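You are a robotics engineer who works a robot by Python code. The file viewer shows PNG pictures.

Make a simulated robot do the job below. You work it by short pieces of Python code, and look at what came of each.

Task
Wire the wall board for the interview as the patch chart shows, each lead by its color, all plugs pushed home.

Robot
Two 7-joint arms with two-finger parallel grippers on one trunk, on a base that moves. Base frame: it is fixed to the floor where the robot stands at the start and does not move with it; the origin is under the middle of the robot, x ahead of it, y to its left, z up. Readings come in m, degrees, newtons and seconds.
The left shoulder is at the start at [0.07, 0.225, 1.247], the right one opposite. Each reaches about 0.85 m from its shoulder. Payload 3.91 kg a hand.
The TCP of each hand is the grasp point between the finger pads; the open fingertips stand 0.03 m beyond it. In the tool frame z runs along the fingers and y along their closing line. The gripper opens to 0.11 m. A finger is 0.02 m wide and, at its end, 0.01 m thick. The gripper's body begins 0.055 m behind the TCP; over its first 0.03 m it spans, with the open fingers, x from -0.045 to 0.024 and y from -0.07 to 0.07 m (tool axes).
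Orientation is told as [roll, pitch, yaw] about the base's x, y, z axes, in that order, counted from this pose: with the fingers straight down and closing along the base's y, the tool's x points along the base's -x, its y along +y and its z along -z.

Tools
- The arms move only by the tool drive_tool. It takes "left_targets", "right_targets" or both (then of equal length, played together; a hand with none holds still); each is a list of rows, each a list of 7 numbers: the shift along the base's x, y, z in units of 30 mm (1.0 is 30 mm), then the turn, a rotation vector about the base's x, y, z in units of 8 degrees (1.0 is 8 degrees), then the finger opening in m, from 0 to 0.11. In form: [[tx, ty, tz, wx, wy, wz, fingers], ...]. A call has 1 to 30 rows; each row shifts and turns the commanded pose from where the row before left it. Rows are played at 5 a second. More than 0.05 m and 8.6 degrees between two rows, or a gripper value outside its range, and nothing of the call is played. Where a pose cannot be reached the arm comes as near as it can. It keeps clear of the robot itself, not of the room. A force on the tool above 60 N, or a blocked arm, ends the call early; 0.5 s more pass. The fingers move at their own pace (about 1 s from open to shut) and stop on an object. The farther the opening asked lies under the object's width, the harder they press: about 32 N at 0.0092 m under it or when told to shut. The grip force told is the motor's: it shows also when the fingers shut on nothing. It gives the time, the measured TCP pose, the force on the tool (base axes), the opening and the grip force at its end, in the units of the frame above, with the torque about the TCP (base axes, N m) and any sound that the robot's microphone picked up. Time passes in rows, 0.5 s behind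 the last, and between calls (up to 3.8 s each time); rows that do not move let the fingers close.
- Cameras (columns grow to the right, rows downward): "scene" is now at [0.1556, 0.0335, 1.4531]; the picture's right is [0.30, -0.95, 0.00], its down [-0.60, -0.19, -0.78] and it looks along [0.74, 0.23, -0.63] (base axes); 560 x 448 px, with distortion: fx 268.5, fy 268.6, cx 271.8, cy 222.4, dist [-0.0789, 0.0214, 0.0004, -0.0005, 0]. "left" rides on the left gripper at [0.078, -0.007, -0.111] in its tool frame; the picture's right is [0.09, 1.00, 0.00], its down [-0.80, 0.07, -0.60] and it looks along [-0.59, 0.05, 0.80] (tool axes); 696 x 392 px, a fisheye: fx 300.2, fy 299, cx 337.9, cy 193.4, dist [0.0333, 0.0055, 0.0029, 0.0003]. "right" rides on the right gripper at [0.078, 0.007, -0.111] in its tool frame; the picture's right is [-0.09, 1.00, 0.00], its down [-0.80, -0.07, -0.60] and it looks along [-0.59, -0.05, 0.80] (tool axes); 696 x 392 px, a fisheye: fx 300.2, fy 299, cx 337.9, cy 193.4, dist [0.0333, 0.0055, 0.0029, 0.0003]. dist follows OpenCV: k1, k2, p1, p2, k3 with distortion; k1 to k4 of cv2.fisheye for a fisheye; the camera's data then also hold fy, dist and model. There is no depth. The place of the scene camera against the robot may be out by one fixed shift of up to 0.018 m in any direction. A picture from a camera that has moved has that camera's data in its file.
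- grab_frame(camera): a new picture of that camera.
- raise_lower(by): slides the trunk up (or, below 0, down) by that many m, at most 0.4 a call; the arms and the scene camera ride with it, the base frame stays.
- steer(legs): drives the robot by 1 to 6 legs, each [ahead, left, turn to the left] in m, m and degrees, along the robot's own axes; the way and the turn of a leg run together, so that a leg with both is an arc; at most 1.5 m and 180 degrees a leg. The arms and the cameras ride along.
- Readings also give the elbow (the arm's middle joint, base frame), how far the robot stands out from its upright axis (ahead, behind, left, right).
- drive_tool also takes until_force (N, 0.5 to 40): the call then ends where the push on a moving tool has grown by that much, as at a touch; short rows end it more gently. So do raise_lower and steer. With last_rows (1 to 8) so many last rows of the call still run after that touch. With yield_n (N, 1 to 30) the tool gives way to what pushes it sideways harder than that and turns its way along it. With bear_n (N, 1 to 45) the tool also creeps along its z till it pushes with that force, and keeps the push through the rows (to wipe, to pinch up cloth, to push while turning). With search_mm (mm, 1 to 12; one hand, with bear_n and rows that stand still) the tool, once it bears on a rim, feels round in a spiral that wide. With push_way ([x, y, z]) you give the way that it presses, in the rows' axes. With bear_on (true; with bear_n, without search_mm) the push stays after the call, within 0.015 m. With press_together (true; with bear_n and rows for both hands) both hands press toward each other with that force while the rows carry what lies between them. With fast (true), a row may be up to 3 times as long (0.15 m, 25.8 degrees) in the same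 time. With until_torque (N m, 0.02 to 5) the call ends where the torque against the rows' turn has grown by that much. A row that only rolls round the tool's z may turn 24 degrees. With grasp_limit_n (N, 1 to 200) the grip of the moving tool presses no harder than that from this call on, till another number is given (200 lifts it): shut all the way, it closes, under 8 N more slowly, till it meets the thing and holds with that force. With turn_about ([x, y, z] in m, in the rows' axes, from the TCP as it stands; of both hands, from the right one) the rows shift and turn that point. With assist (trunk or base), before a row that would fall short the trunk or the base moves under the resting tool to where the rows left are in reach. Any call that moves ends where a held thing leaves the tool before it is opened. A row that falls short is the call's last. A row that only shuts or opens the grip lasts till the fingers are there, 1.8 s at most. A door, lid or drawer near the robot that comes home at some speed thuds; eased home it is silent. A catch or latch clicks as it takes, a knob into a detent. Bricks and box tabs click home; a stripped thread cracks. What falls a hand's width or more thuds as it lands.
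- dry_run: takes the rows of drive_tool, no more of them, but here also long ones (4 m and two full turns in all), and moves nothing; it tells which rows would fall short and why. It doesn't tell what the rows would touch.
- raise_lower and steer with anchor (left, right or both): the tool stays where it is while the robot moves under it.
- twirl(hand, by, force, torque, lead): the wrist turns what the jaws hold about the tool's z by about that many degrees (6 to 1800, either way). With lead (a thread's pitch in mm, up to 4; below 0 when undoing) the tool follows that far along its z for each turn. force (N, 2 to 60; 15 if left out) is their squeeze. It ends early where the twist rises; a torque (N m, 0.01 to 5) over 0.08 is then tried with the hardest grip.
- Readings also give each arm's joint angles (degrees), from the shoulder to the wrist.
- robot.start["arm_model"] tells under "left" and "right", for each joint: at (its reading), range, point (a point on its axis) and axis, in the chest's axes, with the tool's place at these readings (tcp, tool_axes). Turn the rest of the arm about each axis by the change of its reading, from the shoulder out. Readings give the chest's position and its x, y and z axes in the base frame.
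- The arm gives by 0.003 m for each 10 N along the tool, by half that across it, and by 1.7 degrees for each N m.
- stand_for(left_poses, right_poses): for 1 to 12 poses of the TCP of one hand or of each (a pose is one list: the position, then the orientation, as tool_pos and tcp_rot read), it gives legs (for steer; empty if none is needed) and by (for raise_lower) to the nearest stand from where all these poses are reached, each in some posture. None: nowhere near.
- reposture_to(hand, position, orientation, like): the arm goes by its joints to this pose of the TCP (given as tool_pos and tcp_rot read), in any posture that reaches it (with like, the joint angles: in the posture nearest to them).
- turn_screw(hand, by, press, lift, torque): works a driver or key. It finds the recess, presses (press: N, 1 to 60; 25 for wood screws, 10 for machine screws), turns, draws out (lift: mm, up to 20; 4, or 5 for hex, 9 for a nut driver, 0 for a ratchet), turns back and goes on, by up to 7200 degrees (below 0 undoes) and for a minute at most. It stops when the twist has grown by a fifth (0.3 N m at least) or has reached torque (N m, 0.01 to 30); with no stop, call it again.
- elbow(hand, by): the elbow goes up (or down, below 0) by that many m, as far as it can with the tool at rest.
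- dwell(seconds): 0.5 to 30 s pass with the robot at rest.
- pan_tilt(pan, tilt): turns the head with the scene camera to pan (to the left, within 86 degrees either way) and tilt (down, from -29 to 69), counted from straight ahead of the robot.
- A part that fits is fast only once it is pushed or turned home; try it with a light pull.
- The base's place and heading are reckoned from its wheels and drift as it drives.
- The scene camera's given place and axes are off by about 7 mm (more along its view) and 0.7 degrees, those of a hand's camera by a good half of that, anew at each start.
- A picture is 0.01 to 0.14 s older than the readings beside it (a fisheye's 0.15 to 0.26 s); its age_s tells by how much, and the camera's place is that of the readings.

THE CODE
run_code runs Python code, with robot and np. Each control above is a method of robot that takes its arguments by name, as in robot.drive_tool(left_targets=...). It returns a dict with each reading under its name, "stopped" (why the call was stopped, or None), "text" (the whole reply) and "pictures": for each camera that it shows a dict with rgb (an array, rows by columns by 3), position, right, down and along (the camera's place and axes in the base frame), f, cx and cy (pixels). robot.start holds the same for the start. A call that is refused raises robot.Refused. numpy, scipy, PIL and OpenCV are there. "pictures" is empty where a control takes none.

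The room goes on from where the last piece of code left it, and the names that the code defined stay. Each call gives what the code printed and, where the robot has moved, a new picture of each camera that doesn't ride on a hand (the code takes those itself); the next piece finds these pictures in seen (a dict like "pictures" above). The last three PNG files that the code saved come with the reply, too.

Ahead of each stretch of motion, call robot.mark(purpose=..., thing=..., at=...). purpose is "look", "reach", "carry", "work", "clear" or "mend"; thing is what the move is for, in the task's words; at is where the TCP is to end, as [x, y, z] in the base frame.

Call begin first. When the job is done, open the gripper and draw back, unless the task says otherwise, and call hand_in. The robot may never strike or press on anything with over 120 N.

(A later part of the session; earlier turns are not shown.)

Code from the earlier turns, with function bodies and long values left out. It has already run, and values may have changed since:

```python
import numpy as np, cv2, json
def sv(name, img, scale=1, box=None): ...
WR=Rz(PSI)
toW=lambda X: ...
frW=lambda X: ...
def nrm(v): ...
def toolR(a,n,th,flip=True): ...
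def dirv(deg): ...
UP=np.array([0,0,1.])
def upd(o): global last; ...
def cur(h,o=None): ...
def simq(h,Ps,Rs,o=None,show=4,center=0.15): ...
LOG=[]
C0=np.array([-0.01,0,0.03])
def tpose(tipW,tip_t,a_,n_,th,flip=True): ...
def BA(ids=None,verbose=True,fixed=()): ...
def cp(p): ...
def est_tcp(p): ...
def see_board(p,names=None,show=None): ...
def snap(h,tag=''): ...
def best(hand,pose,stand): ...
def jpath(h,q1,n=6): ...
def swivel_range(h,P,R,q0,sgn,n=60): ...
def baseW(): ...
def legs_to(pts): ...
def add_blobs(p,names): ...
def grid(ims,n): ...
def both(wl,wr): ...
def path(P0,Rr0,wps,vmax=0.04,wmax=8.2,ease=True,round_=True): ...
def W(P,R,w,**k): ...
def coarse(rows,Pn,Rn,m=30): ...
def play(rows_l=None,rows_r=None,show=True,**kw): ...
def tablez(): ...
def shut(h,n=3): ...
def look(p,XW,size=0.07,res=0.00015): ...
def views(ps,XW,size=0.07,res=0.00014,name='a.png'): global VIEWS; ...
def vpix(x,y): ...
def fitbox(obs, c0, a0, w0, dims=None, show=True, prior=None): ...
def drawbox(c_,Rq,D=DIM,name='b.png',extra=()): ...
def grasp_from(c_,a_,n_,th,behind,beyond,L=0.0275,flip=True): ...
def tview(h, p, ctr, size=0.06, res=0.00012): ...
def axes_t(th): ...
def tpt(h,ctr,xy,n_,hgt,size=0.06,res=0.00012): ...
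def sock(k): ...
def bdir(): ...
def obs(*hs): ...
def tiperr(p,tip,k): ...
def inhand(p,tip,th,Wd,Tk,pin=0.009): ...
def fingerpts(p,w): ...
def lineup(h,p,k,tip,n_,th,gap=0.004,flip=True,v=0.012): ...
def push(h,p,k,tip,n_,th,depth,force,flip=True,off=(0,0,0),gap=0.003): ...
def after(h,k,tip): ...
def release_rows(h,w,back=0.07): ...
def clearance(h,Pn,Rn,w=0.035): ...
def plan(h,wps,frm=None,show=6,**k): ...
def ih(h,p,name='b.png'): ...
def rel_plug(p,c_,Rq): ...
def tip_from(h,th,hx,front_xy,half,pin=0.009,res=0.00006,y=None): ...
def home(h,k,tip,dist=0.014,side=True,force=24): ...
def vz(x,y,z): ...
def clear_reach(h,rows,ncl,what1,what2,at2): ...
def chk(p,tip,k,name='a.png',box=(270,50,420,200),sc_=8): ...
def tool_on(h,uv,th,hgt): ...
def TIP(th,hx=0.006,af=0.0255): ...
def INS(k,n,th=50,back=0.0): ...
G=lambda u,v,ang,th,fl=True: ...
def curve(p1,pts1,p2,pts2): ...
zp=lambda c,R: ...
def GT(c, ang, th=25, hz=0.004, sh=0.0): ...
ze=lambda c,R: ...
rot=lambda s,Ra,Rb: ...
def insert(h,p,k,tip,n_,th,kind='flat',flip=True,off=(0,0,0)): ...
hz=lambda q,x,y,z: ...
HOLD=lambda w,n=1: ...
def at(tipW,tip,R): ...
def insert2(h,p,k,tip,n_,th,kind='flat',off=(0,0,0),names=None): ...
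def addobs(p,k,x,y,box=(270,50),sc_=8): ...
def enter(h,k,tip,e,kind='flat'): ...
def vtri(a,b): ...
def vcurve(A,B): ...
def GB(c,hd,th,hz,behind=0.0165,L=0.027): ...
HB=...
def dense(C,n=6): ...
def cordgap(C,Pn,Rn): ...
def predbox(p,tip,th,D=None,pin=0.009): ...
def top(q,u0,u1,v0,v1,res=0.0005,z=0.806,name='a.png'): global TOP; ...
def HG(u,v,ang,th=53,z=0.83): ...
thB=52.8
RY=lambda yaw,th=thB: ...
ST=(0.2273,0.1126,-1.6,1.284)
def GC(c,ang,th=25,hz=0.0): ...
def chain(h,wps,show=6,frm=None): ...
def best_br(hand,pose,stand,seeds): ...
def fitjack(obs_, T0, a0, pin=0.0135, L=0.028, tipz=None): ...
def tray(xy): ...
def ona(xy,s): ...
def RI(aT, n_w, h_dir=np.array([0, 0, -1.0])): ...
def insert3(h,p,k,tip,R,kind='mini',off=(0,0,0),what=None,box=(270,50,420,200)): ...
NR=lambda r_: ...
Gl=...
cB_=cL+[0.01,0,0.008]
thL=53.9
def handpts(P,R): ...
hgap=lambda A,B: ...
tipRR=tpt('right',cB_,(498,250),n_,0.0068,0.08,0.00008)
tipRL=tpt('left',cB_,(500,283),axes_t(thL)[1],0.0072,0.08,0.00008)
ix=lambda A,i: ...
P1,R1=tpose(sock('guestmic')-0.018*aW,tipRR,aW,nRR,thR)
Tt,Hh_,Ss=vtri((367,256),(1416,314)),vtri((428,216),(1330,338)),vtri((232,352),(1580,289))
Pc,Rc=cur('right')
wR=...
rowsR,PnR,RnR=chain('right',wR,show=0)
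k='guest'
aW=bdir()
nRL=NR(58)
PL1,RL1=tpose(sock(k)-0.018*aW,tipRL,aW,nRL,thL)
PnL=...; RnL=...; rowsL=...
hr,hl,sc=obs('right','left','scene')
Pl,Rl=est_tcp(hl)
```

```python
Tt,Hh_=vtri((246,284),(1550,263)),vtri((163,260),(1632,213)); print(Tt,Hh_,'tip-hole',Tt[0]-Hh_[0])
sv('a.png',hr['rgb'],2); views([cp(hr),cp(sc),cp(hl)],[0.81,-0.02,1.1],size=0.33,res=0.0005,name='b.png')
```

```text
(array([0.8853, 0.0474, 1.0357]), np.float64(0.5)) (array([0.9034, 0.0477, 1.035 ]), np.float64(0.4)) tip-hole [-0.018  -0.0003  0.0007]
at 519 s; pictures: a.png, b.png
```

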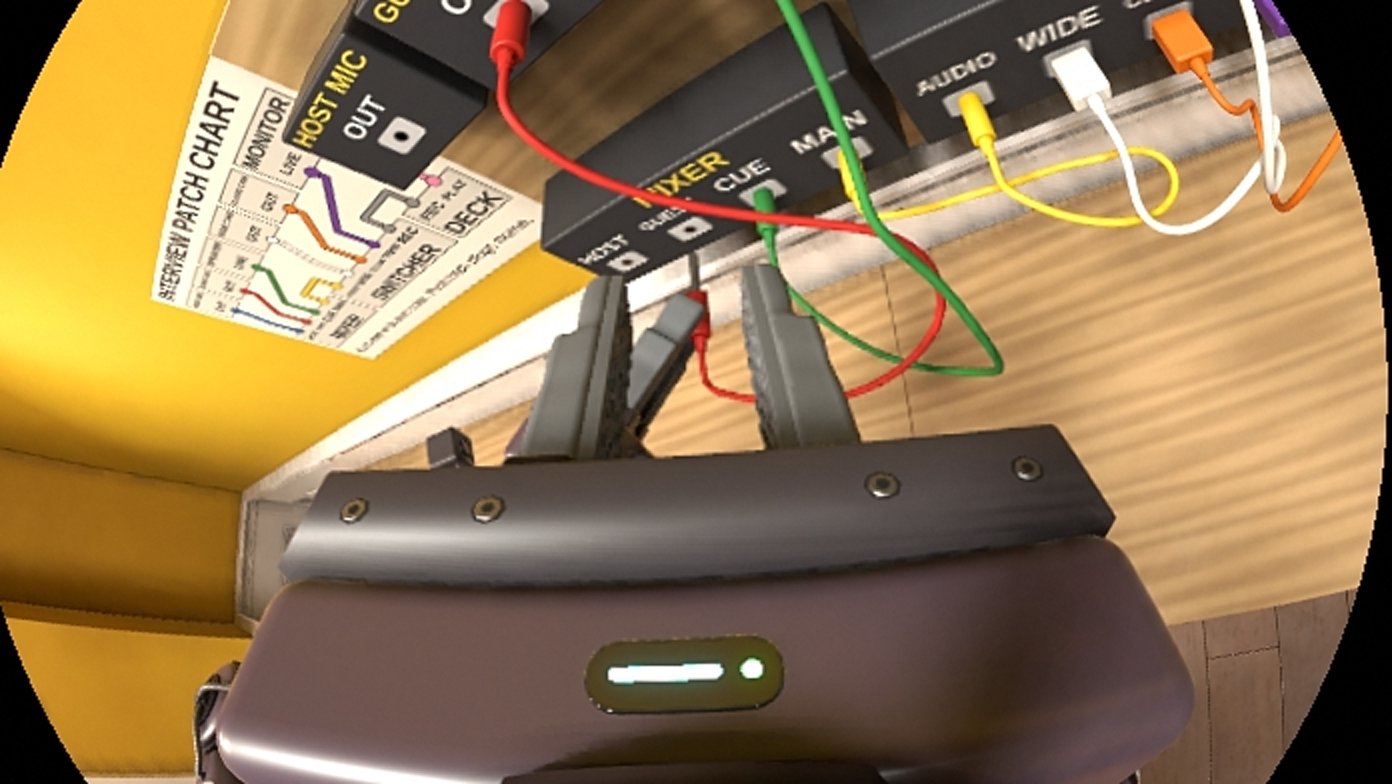

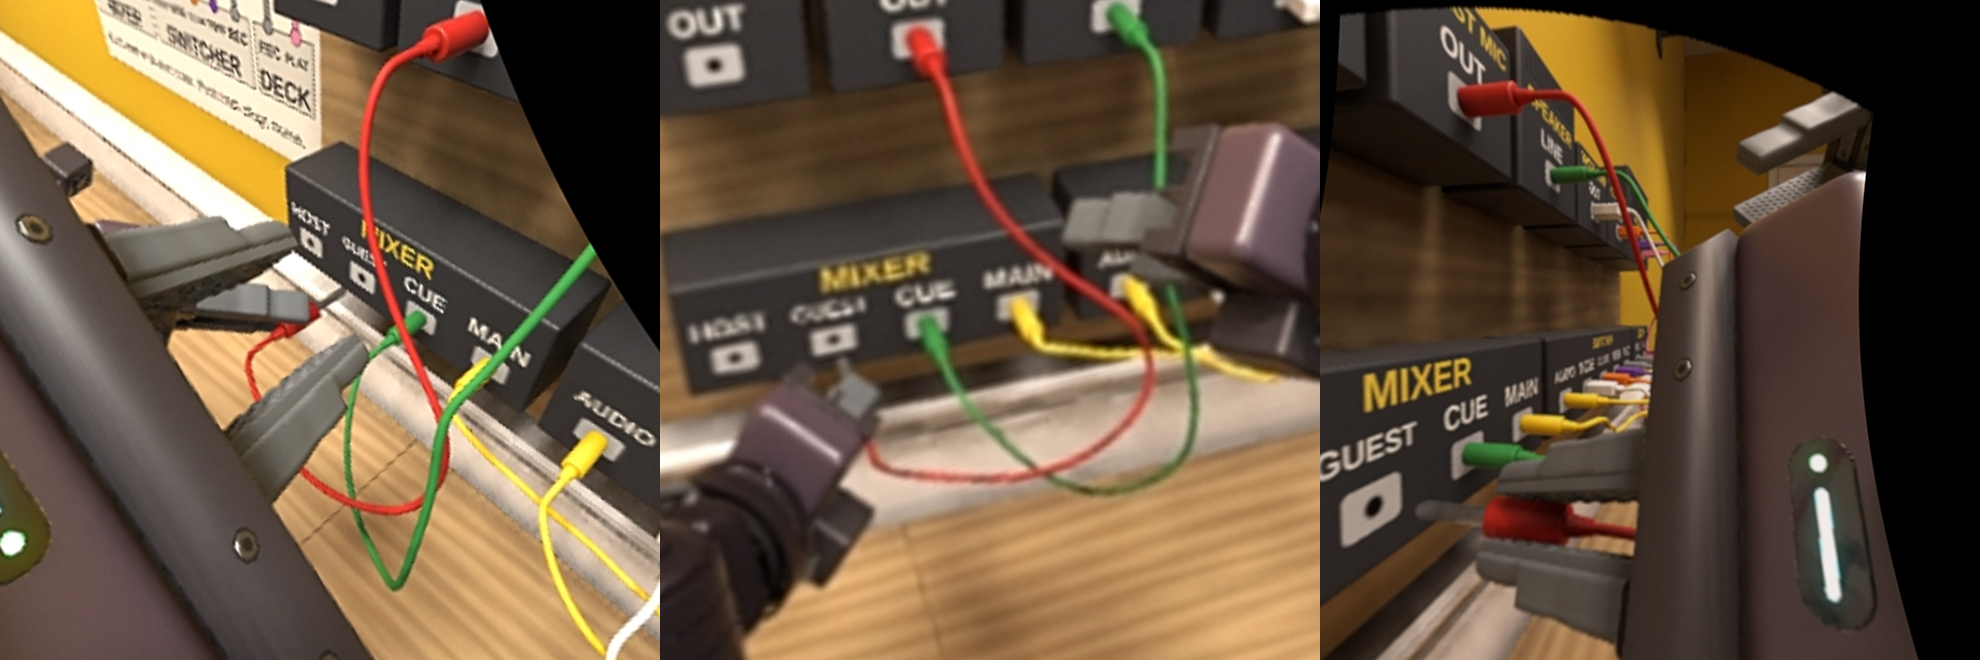

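```python
import inspect
hl=insert3('left',hl,'guest',tipRL,RL1,'big',what='red plug into MIXER GUEST',box=(260,30,410,180))
```

```text
lined up [-0.005  -0.0002 -0.    ]
t=522.9 stopped=stopped in row 12 (left hand): the force on the tool changed by as much as was asked; the commanded pose now lies on the row's line, as far along as the tool got
 left W=[0.8531 0.0629 1.0449] rpy=[70.0, 25.6, -116.6] F=[1.4 1.7 1.6] M=[-0.04 -0.13  0.08] w=0.0125 g=32.0 q=[69, 35, -94, 98, 6, -36, -39]
 left joints allow a turn about the tool's z of: [180.0, -240.0] | stopped in row 12 (left hand): the force on the tool changed by as much as was asked; the commanded pose now lies on the row's line, as far along as the tool got
['host']
tip err [0.0137 0.0004 0.0003]
t=525.0 stopped=None
 left W=[0.87   0.0644 1.0455] rpy=[69.9, 25.4, -117.2] F=[-10.1   2.1   4.3] M=[ 0.01 -0.1  -0.03] w=0.0125 g=32.1 q=[69, 33, -93, 94, 3, -33, -38]
 left joints allow a turn about the tool's z of: [180.0, -230.0] | heard: snap
t=525.9 stopped=None
 left W=[0.8699 0.064  1.0454] rpy=[70.0, 25.4, -116.9] F=[1.  0.4 2.9] M=[-0.06 -0.08 -0.06] w=0.0125 g=31.9 q=[69, 34, -93, 95, 4, -34, -38]
 left joints allow a turn about the tool's z of: [180.0, -230.0]
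['host']
tip err [0.0296 0.0011 0.001 ]
at 526 s; pictures: scene, b.png, a.png
```

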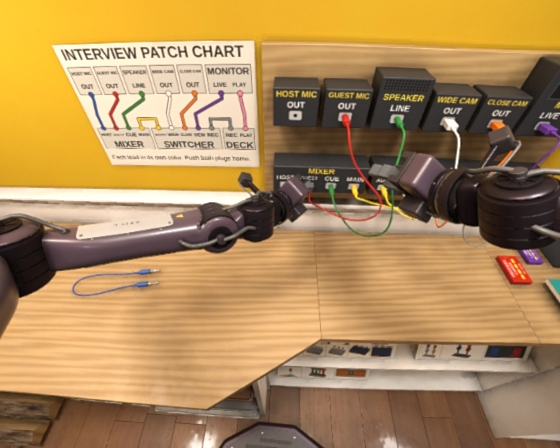

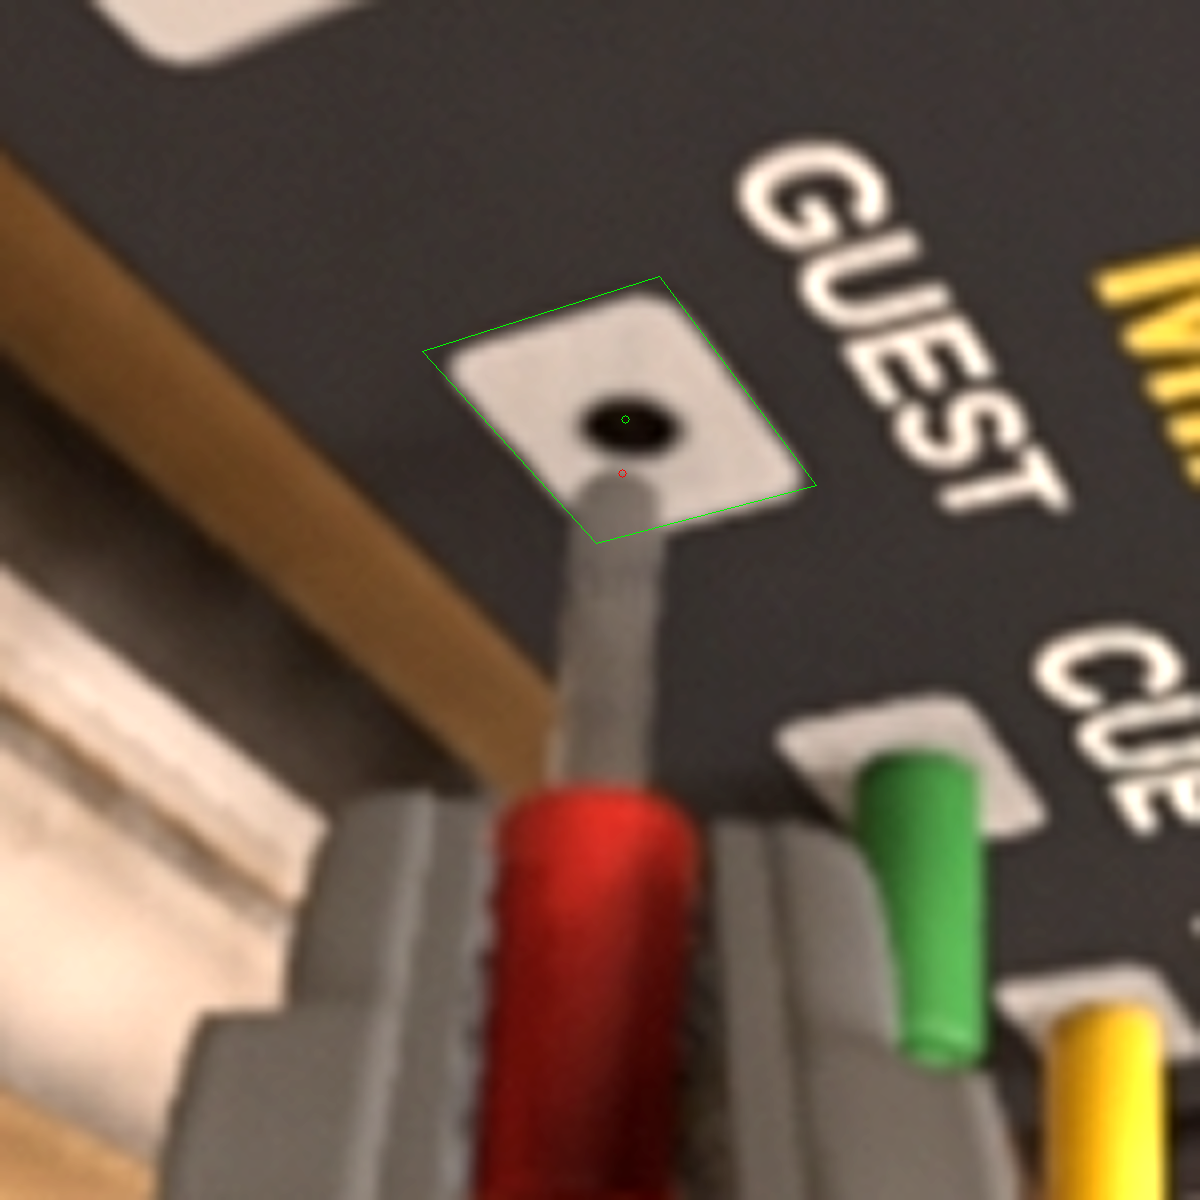

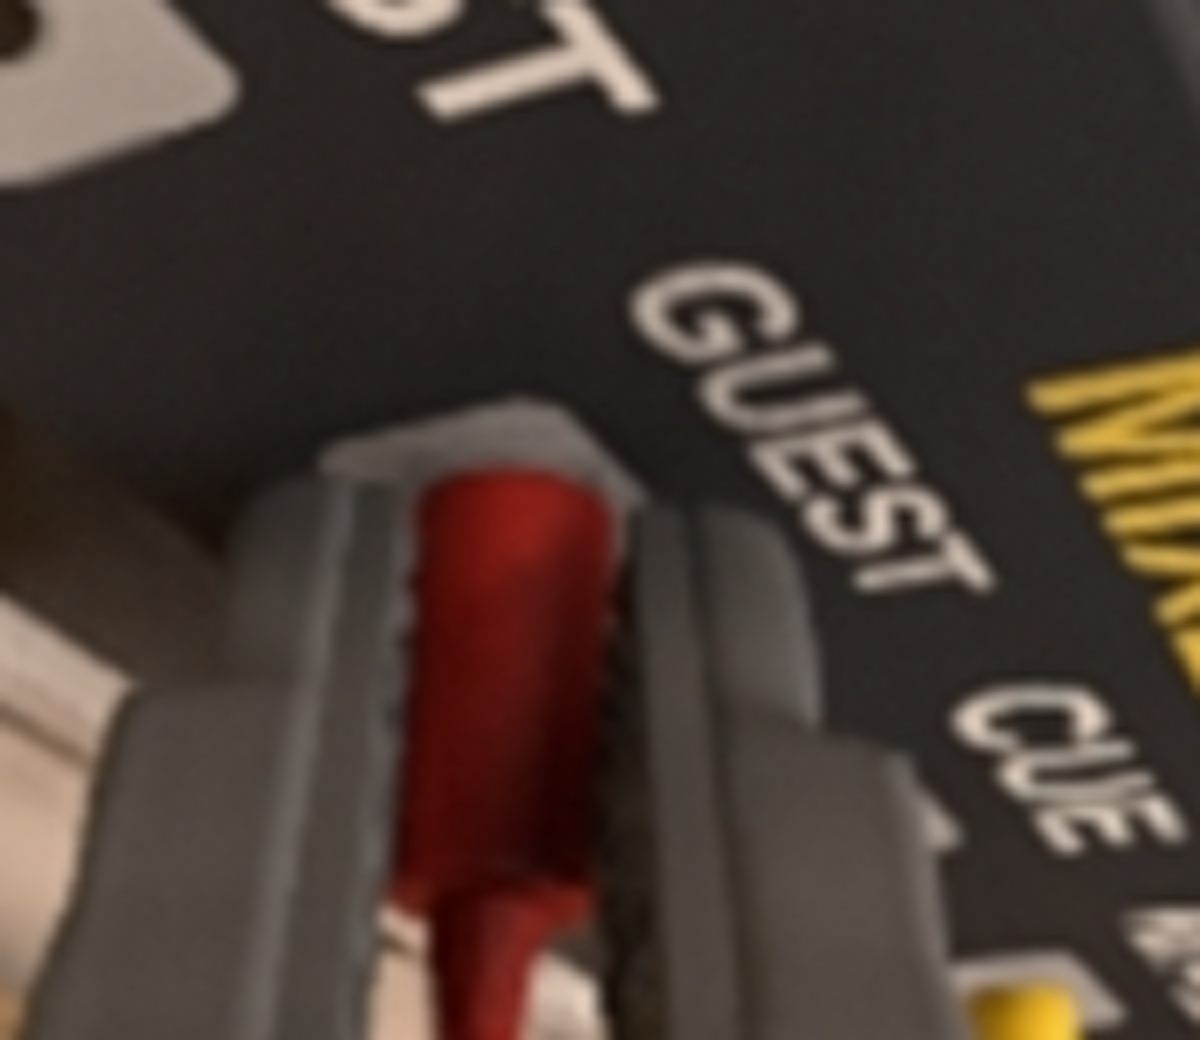

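```python
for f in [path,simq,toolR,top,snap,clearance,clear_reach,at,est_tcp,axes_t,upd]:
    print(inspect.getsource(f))
print(type(LOG),len(LOG)); print(C0,cB_,tipRL,thL,thB, HB)
sc=snap('scene')
sv('a.png',top(sc,0.45,0.98,-0.2,0.8))
```

```text
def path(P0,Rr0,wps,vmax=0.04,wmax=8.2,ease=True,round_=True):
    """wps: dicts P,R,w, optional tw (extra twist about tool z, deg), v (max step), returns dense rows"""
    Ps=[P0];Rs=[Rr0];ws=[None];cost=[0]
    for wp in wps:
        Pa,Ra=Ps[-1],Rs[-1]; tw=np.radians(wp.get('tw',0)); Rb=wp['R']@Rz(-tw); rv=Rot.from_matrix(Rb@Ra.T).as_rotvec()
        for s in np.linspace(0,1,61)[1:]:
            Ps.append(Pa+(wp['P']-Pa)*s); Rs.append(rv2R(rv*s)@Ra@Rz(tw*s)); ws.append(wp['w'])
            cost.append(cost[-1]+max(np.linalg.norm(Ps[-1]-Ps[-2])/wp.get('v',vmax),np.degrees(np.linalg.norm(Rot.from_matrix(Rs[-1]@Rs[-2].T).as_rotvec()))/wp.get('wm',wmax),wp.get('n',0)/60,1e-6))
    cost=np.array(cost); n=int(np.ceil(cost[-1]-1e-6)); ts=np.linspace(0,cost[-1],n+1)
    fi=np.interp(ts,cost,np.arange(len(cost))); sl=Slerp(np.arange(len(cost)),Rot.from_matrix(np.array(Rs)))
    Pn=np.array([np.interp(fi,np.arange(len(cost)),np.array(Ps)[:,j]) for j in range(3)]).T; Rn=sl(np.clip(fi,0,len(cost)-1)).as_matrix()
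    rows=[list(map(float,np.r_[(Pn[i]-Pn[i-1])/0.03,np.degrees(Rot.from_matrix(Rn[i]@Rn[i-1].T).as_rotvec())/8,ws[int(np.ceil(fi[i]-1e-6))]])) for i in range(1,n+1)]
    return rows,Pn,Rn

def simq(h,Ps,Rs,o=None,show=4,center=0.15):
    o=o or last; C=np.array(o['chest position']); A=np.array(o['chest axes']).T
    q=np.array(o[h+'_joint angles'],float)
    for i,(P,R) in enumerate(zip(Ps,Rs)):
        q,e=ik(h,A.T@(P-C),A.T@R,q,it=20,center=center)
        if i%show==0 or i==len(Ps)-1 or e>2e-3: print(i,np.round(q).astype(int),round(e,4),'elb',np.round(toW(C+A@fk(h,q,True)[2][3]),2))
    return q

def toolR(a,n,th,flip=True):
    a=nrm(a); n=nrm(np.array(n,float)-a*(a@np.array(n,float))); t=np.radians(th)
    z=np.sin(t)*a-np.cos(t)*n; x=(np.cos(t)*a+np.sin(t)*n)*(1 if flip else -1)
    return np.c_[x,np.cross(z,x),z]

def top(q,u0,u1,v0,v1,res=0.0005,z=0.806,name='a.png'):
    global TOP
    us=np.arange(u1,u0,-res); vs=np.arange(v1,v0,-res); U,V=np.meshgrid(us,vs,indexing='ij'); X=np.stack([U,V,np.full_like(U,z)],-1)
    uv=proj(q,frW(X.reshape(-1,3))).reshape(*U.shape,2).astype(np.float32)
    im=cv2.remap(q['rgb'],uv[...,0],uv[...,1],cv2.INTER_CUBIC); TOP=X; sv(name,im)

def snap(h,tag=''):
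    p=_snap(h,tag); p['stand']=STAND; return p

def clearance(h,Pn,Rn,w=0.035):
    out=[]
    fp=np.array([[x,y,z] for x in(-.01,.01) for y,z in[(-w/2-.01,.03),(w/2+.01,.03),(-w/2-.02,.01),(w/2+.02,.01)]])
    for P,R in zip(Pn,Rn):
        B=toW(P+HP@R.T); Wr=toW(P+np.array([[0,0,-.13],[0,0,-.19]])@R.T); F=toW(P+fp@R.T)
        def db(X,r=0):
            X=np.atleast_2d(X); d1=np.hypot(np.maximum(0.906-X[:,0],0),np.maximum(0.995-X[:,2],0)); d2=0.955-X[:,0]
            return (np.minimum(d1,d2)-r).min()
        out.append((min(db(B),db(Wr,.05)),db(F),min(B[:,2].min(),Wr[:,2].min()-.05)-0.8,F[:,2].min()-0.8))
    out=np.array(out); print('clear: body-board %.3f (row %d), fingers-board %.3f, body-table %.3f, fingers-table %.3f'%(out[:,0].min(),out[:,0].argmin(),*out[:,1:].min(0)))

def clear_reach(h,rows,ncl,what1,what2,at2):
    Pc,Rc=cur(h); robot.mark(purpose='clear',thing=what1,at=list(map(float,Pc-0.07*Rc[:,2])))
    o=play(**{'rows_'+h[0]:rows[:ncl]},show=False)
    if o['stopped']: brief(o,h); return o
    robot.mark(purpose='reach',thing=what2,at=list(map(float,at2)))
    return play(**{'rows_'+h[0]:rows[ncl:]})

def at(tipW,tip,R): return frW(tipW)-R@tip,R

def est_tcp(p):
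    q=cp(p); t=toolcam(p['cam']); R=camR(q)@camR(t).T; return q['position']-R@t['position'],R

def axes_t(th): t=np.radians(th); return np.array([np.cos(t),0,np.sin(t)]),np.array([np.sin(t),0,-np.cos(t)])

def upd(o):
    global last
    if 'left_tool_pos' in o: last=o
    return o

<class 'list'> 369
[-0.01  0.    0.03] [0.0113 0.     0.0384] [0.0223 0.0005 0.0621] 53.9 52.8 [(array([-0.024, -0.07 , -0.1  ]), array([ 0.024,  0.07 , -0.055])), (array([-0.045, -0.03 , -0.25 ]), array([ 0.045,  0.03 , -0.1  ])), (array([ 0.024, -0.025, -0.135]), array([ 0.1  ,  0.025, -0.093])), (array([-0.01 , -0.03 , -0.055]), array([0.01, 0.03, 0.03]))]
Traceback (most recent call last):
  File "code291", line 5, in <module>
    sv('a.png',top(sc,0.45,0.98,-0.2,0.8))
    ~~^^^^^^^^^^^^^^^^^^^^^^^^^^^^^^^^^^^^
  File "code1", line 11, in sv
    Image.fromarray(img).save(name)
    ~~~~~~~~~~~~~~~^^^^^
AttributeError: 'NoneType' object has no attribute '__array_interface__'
at 526 s; pictures: a.png
```

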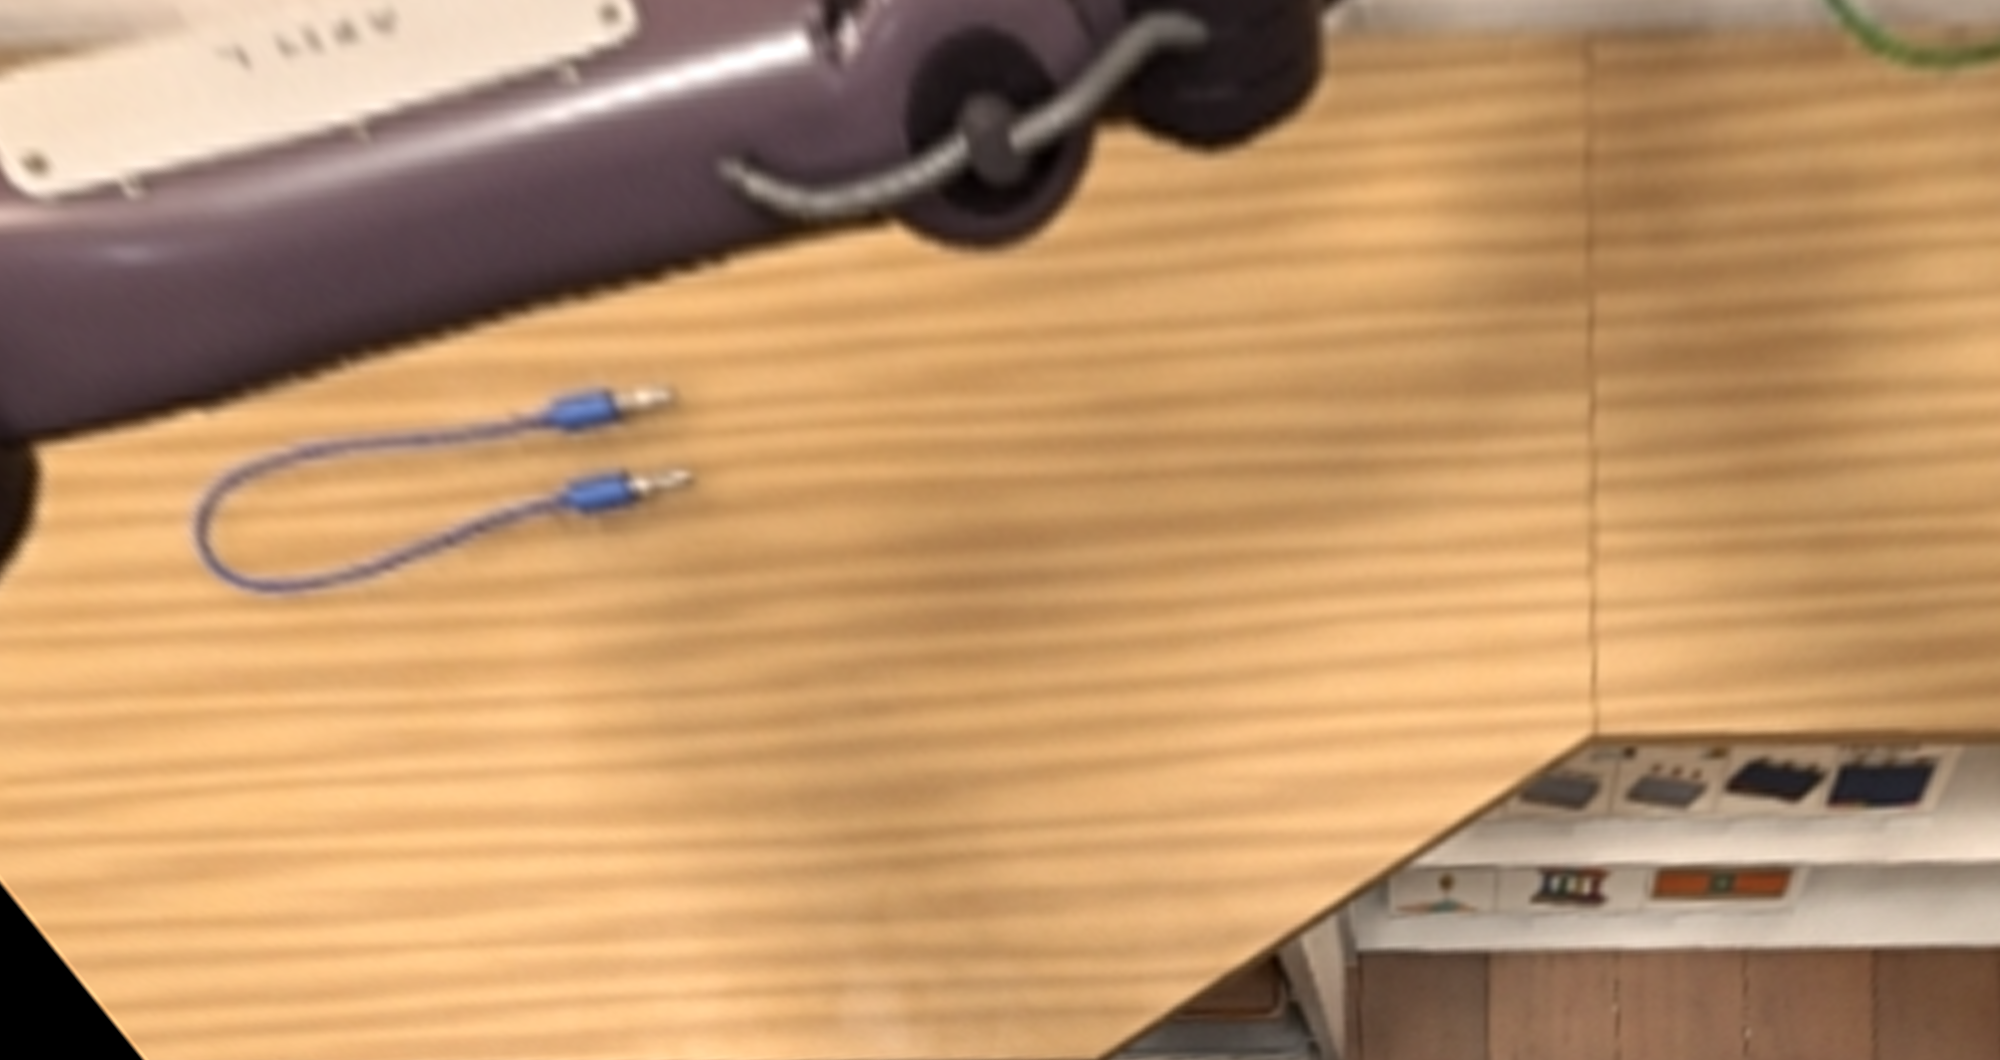

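```python
print(type(LOG[-1]), LOG[-1].keys() if hasattr(LOG[-1],'keys') else LOG[-1])
B1=TOP[409,585]; B2=TOP[493,601]; print(B1,B2)
for nm,c,hd in (('B1',B1,-82),('B2',B2,-80)):
    for dz in (0,-0.04,-0.08,-0.12):
        st=(ST[0],ST[1],ST[2],ST[3]+dz)
        print(nm,dz,[best('left',GB(c,hd+dy,54,-0.0005,0.0185,0.029),st) for dy in (0,10,18)])
for dz in (0,-0.04,-0.08):
    st=(ST[0],ST[1],ST[2],ST[3]+dz); print('dz',dz)
    for h in ('left','right'):
        for k in ('host','hostmic'):
            print(h,k,[(ln,best(h,tpose(sock(k)+0.03*aW,tipRL,aW,NR(ln),54),st)[0]) for ln in (-45,-30,-15,0,15,30,45,60)])
```

```text
<class 'dict'> dict_keys(['position', 'right', 'down', 'along', 'f', 'cx', 'cy', 'fy', 'dist', 'model', 'age_s', 'rgb', 'cam', 'tag', 'id', 'base', 'stand'])
[0.7755 0.5075 0.806 ] [0.7335 0.4995 0.806 ]
B1 0 [(-99, None), (13, [45, 15, 75, 34, 6, -101, 47]), (26, [58, 58, -110, 46, 4, 59, -122])]
B1 -0.04 [(6, [48, 18, 67, 31, 8, -108, 44]), (26, [68, 58, -121, 47, 4, 67, -122]), (35, [64, 64, -107, 56, -10, 57, -130])]
B1 -0.08 [(15, [70, 52, -132, 35, 37, 78, -96]), (27, [76, 63, -119, 55, -14, 65, -134]), (35, [67, 69, -102, 62, -22, 55, -137])]
B1 -0.12 [(10, [88, 59, -137, 51, 1, 76, -125]), (29, [83, 67, -117, 60, -27, 63, -141]), (31, [70, 73, -98, 67, -32, 53, -141])]
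B2 0 [(19, [60, 53, -126, 39, 24, 72, -114]), (33, [60, 62, -113, 54, -1, 60, -131]), (39, [51, 68, -99, 61, -6, 51, -132])]
B2 -0.04 [(19, [73, 61, -128, 53, 1, 69, -131]), (32, [65, 68, -109, 62, -16, 58, -139]), (34, [52, 73, -91, 69, -17, 49, -137])]
B2 -0.08 [(20, [82, 65, -126, 60, -18, 68, -143]), (26, [67, 73, -103, 67, -28, 56, -146]), (32, [51, 78, -84, 75, -26, 47, -140])]
B2 -0.12 [(20, [89, 68, -125, 64, -33, 66, -151]), (22, [70, 77, -97, 72, -39, 54, -149]), (31, [49, 82, -76, 79, -33, 46, -140])]
dz 0
left host [(-45, 20), (-30, 26), (-15, 34), (0, 42), (15, 49), (30, 47), (45, 46), (60, 47)]
left hostmic [(-45, 7), (-30, 11), (-15, 15), (0, 20), (15, 20), (30, 24), (45, 36), (60, 40)]
right host [(-45, 48), (-30, 49), (-15, 48), (0, 41), (15, 34), (30, 29), (45, 24), (60, 19)]
right hostmic [(-45, 38), (-30, 27), (-15, 18), (0, 20), (15, 18), (30, 13), (45, 10), (60, 7)]
dz -0.04
left host [(-45, 16), (-30, 22), (-15, 29), (0, 36), (15, 40), (30, 45), (45, 43), (60, 43)]
left hostmic [(-45, 6), (-30, 8), (-15, 12), (0, 16), (15, 15), (30, 21), (45, 31), (60, 41)]
right host [(-45, 46), (-30, 47), (-15, 40), (0, 35), (15, 32), (30, 26), (45, 20), (60, 16)]
right hostmic [(-45, 33), (-30, 24), (-15, 16), (0, 15), (15, 14), (30, 11), (45, 8), (60, 6)]
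dz -0.08
left host [(-45, 13), (-30, 18), (-15, 25), (0, 33), (15, 31), (30, 40), (45, 42), (60, 41)]
left hostmic [(-45, 4), (-30, 7), (-15, 10), (0, 13), (15, 12), (30, 19), (45, 27), (60, 39)]
right host [(-45, 44), (-30, 42), (-15, 30), (0, 32), (15, 28), (30, 22), (45, 17), (60, 13)]
right hostmic [(-45, 30), (-30, 21), (-15, 14), (0, 12), (15, 12), (30, 9), (45, 6), (60, 5)]
at 526 s; pictures: none, as the robot has not moved
```

```python
for p in LOG[-34:]:
    if p['cam']!='scene':
        P_,R_=est_tcp(p); Rw=WR.T@R_; a_=Rw@axes_t(54)[0]
        print(p['id'],p['cam'],p['stand'],np.round(toW(P_),3),'hd %.0f'%np.degrees(np.arctan2(a_[1],a_[0])))
    else: print(p['id'],'scene',p['stand'])
ss=[p for p in LOG[-40:] if p['cam']=='scene'][-9:]
print([p['id'] for p in ss])
while len(ss)%3: ss.append(ss[-1])
sv('a.png',np.vstack([np.hstack([p['rgb'] for p in ss[i:i+3]]) for i in range(0,len(ss),3)]))
```

```text
336 right 4 [ 0.864 -0.003  1.055] hd -43
337 right 4 [ 0.87  -0.003  1.054] hd -42
338 right 4 [0.769 0.004 1.097] hd -46
339 left 4 [0.676 0.182 0.854] hd 42
340 right 4 [ 0.652 -0.09   0.969] hd 52
341 scene 4
342 left 4 [0.694 0.2   0.827] hd 40
343 left 4 [0.693 0.2   0.827] hd 40
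344 right 4 [ 0.652 -0.09   0.97 ] hd 52
345 scene 4
346 left 4 [0.675 0.335 0.875] hd -5
347 right 4 [0.704 0.144 0.873] hd 50
348 scene 4
349 left 4 [0.674 0.358 0.884] hd -5
350 right 4 [0.704 0.187 0.851] hd 6
351 scene 4
352 right 4 [0.723 0.192 0.826] hd 3
353 left 4 [0.675 0.359 0.884] hd -5
354 right 4 [0.722 0.192 0.826] hd 3
355 scene 4
356 right 4 [ 0.819 -0.023  1.231] hd -0
357 left 4 [0.749 0.152 1.052] hd 0
358 scene 4
359 right 4 [ 0.831 -0.022  1.229] hd -0
360 right 4 [ 0.855 -0.023  1.23 ] hd 0
361 right 4 [ 0.866 -0.023  1.23 ] hd -0
362 left 4 [0.749 0.153 1.052] hd 0
363 right 4 [ 0.739 -0.071  1.191] hd -0
364 left 4 [0.821 0.063 1.045] hd 0
365 scene 4
366 left 4 [0.835 0.063 1.044] hd 0
367 left 4 [0.854 0.063 1.044] hd 1
368 left 4 [0.87  0.064 1.045] hd 0
369 scene 4
[334, 341, 345, 348, 351, 355, 358, 365, 369]
at 526 s; pictures: a.png
```

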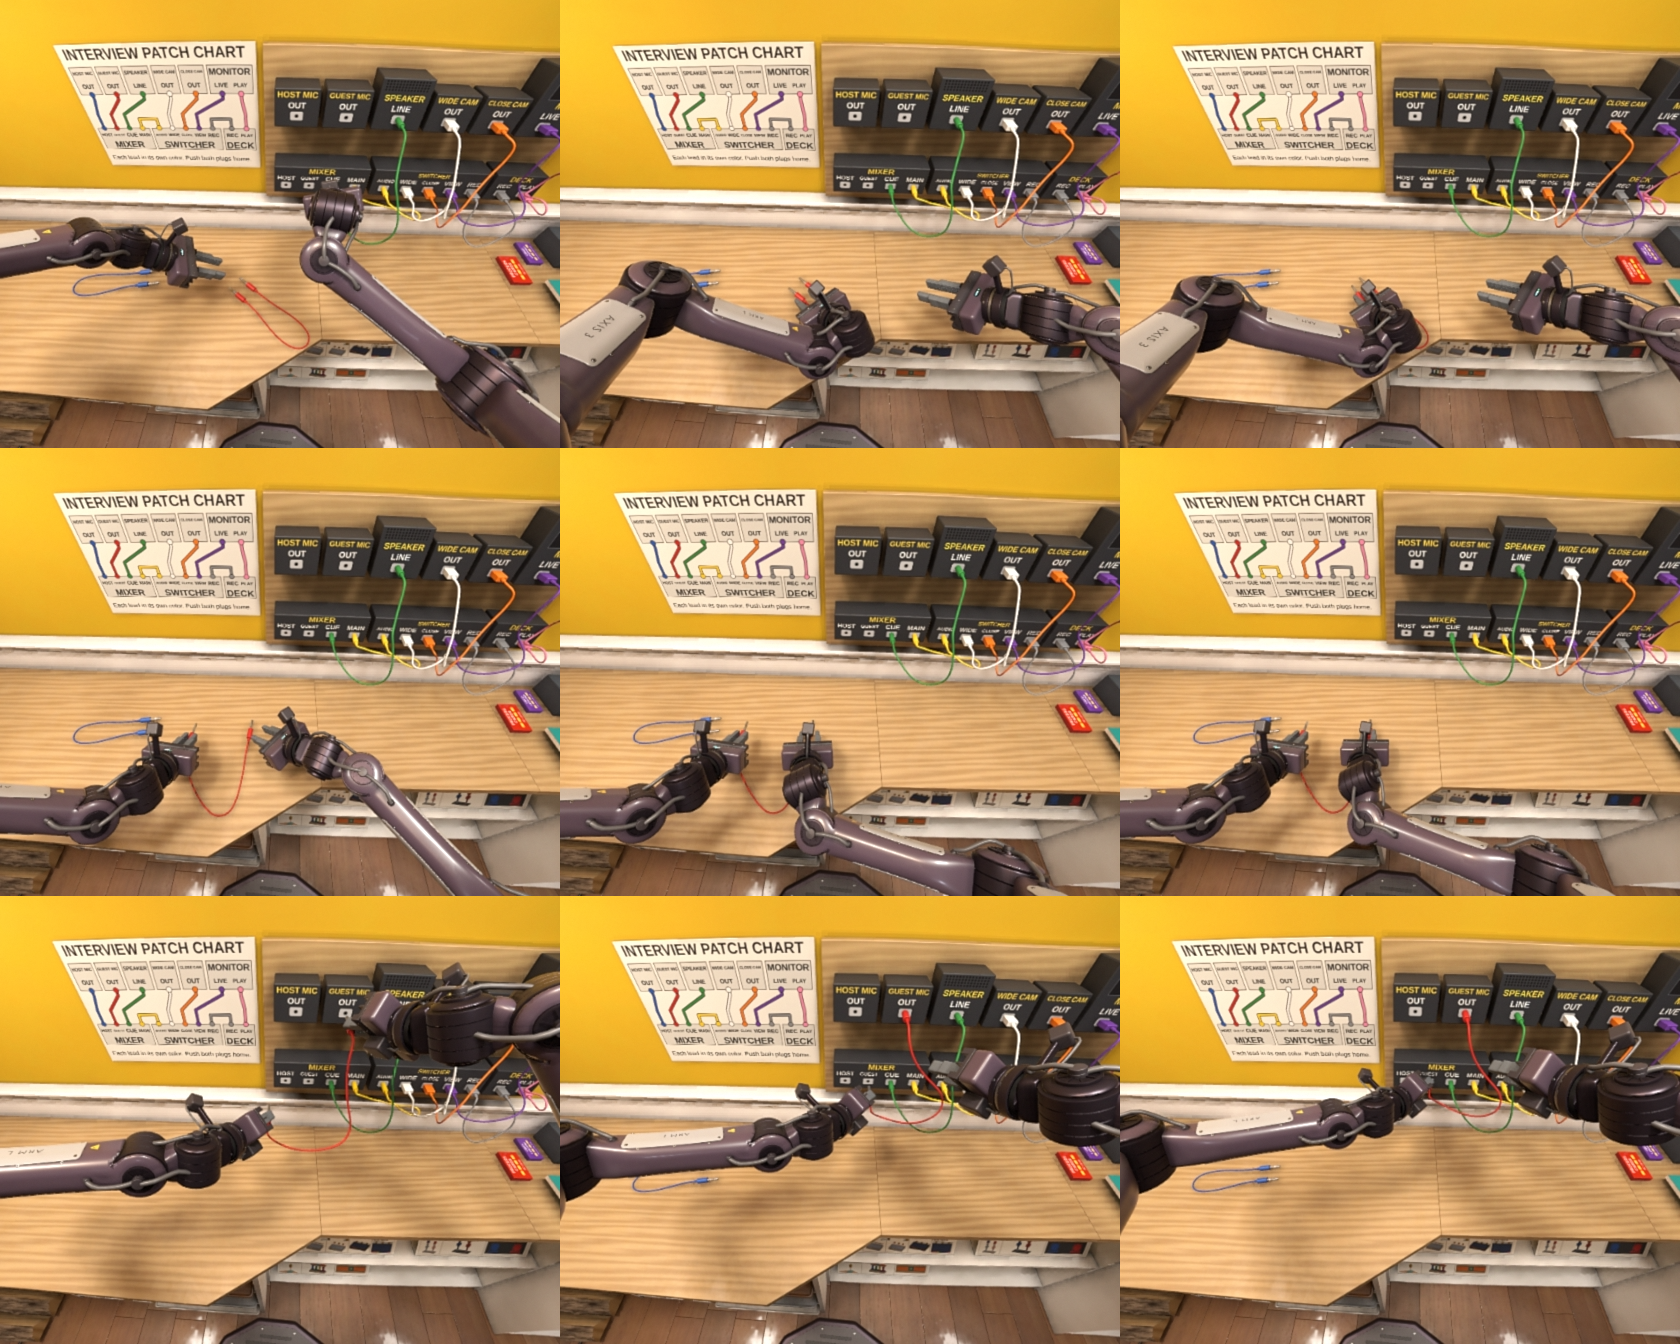

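```python
Pc,Rc=cur('left')
B2=np.array([0.7315,0.4965,0.8066])
PG,RG=GB(B2,-76,54,-0.0005,0.0185,0.029)
Ppre=PG+frW(-dirv(-76)*0.018+UP*0.027)-frW(np.zeros(3))
mid=tpose(np.array([0.79,0.36,0.99]),tipRL,dirv(-35),NR(25),54)
wps=[W(Pc,Rc,0.03,n=3),W(Pc-0.03*Rc[:,2],Rc,0.03,v=0.012),W(Pc-0.08*Rc[:,2],Rc,0.03,v=0.025),W(*mid,0.03),W(Ppre+frW(UP*0.04),RG,0.028),W(Ppre,RG,0.028,v=0.02)]
rows,Pn,Rn=chain('left',wps,show=2); clearance('left',Pn,Rn,0.03); print(toW(Pn)[::2].round(3))
```

```text
23 every row is in reach
0 [ 65  34 -88  94   3 -33 -41] 0.0 elb [0.54 0.47 1.17]
2 [ 60  33 -81  94   1 -32 -46] 0.0 elb [0.53 0.47 1.15]
4 [ 55  34 -76  97   0 -33 -50] 0.0 elb [0.52 0.47 1.14]
6 [ 51  38 -72 104   0 -36 -52] 0.0 elb [0.5  0.49 1.13]
8 [ 46  48 -68 114  -3 -35 -54] 0.0 elb [0.47 0.53 1.14]
10 [ 43  63 -64 117  -9 -19 -59] 0.0 elb [0.42 0.58 1.18]
12 [ 40  75 -61 116 -12  -3 -68] 0.0 elb [0.38 0.61 1.22]
14 [ 37  85 -59 112 -15  12 -80] 0.0 elb [0.35 0.62 1.25]
16 [ 34  88 -58 103 -19  26 -97] 0.0 elb [0.34 0.62 1.26]
18 [  35   82  -59   86  -30   41 -123] 0.0 elb [0.36 0.62 1.24]
20 [  55   72  -81   64  -46   55 -155] 0.0 elb [0.4  0.6  1.22]
22 [  67   65 -108   52  -31   67 -155] 0.0 elb [0.44 0.59 1.22]
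23 [  64   63 -111   50  -21   68 -148] 0.0 elb [0.45 0.58 1.21]
clear: body-board 0.058 (row 0), fingers-board 0.006, body-table 0.049, fingers-table 0.028
[[0.87  0.064 1.045]
 [0.87  0.064 1.045]
 [0.86  0.07  1.049]
 [0.836 0.085 1.058]
 [0.801 0.121 1.066]
 [0.785 0.197 1.05 ]
 [0.769 0.274 1.034]
 [0.753 0.35  1.018]
 [0.74  0.417 0.994]
 [0.733 0.465 0.954]
 [0.725 0.512 0.913]
 [0.722 0.536 0.873]]
at 526 s; pictures: scene
```

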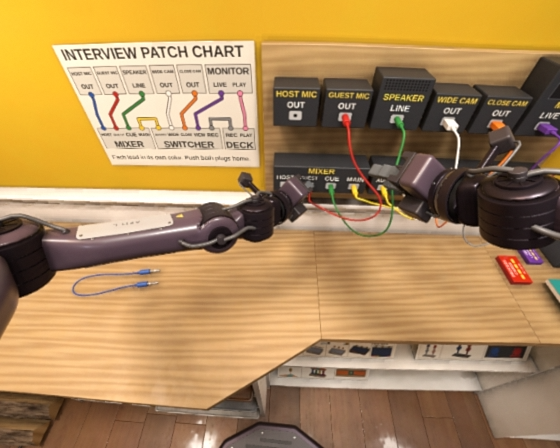

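```python
o=clear_reach('left',rows,7,'red plug in MIXER GUEST','first plug of the blue lead',PG)
hl=snap('left'); sc=snap('scene'); print(see_board(hl)); BA(verbose=False)
views([cp(hl)],B2,0.11,0.00014); sv('b.png',hl['rgb'],2)
```

```text
t=532.9 stopped=None
 left W=[0.7222 0.5356 0.8533] rpy=[0.3, 54.4, 118.2] F=[0. 0. 0.] M=[ 0.01 -0.01 -0.01] w=0.0281 g=0.1 q=[66, 65, -115, 53, -14, 67, -143]
 left joints allow a turn about the tool's z of: [100.0, -360.0]
[]
at 533 s; pictures: scene, a.png, b.png
```

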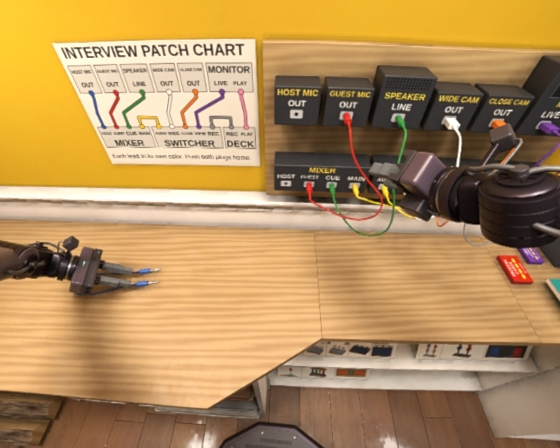

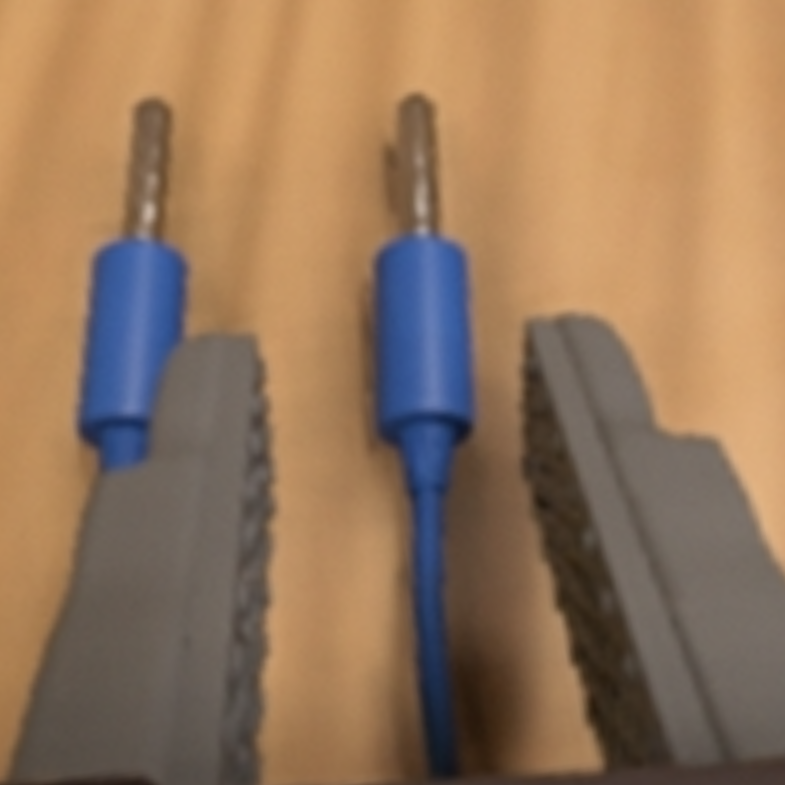

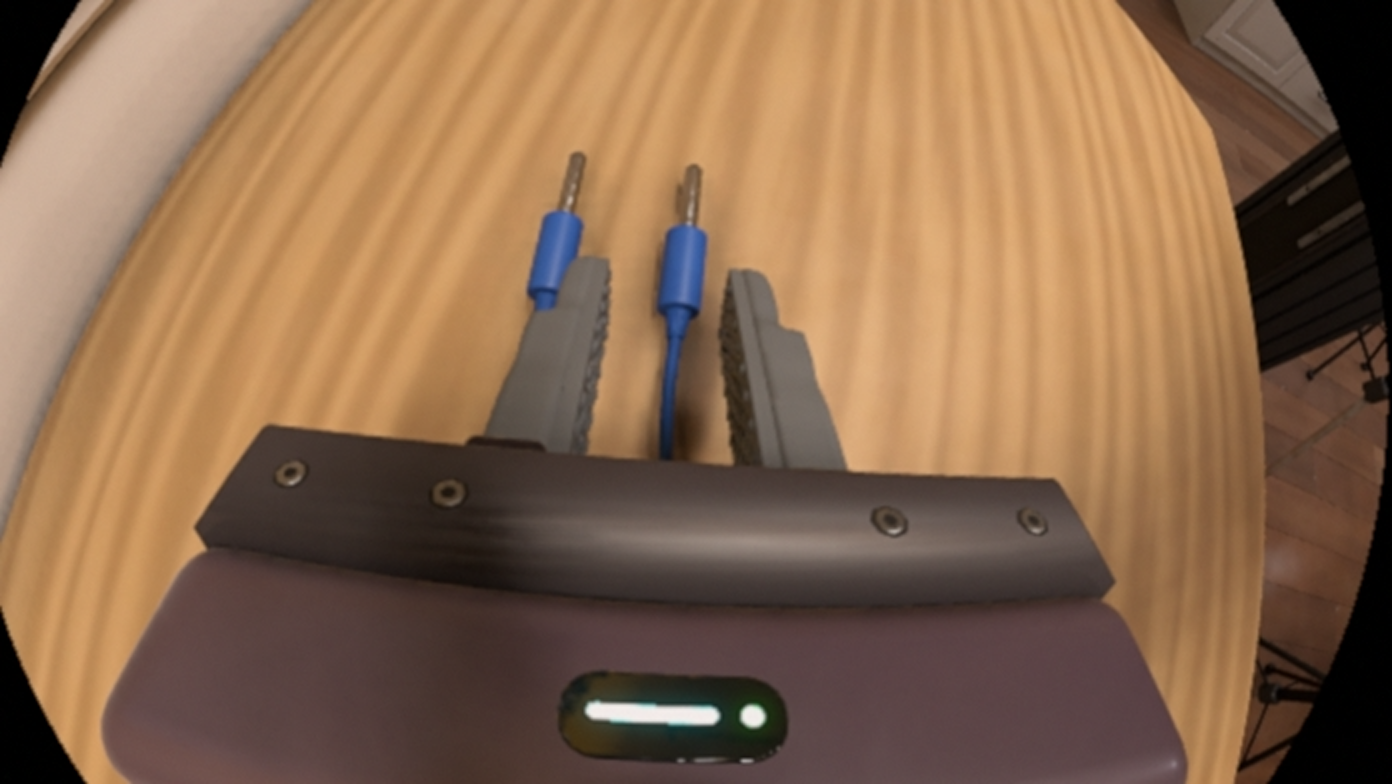

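```python
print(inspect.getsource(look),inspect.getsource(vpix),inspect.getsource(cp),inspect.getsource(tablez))
pts=[vz(*xy,0.8066) for xy in ((416,96),(421,252),(427,430))]; print(np.round(pts,4))
d=pts[0]-pts[2]; print(np.degrees(np.arctan2(d[1],d[0])),np.linalg.norm(pts[0]-pts[1]),np.linalg.norm(pts[1]-pts[2]))
Pe,Re=est_tcp(hl); Pc,Rc=cur('left'); print(toW(Pe),toW(Pc),toW(Pe+Re@C0),tablez())
```

```text
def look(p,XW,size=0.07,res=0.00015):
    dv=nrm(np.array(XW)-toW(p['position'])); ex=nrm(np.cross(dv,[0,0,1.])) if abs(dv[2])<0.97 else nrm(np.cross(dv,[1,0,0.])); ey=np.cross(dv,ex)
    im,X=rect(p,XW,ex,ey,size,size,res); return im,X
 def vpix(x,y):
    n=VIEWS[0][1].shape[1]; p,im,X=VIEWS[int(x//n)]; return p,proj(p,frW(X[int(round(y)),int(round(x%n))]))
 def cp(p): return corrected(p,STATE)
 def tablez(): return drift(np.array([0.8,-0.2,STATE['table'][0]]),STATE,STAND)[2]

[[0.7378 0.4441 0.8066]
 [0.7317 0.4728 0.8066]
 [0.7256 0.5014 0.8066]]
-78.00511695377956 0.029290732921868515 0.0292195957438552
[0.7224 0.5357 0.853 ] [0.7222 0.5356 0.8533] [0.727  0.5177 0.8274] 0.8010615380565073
at 533 s; pictures: none, as the robot has not moved
```

```python
c=(pts[1]+pts[2])/2
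PG,RG=GB(c,-78,54,-0.0007,0.0185,0.029)
dP=Pc-Pe; dR=Rc@Re.T
robot.mark(purpose='reach',thing='first plug of the blue lead',at=list(map(float,PG)))
rows,Pn,Rn=path(Pe,Re,[W(PG+frW(UP*0.008),RG,0.028,v=0.014),W(PG,RG,0.028,v=0.004)])
o=play(rows_l=rows)
hl=snap('left'); Pe,Re=est_tcp(hl); print(toW(Pe+Re@C0),toW(PG+RG@C0)); views([cp(hl)],c,0.09,0.00014)
```

```text
t=534.4 stopped=None
 left W=[0.7232 0.5078 0.8267] rpy=[-0.3, 53.7, 114.8] F=[ 0.2 -0.1 -1. ] M=[0.02 0.01 0.01] w=0.0281 g=0.0 q=[62, 60, -114, 50, -12, 66, -143]
 left joints allow a turn about the tool's z of: [100.0, -360.0]
[0.7275 0.4907 0.8008] [0.7278 0.491  0.8004]
at 534 s; pictures: scene, a.png
```

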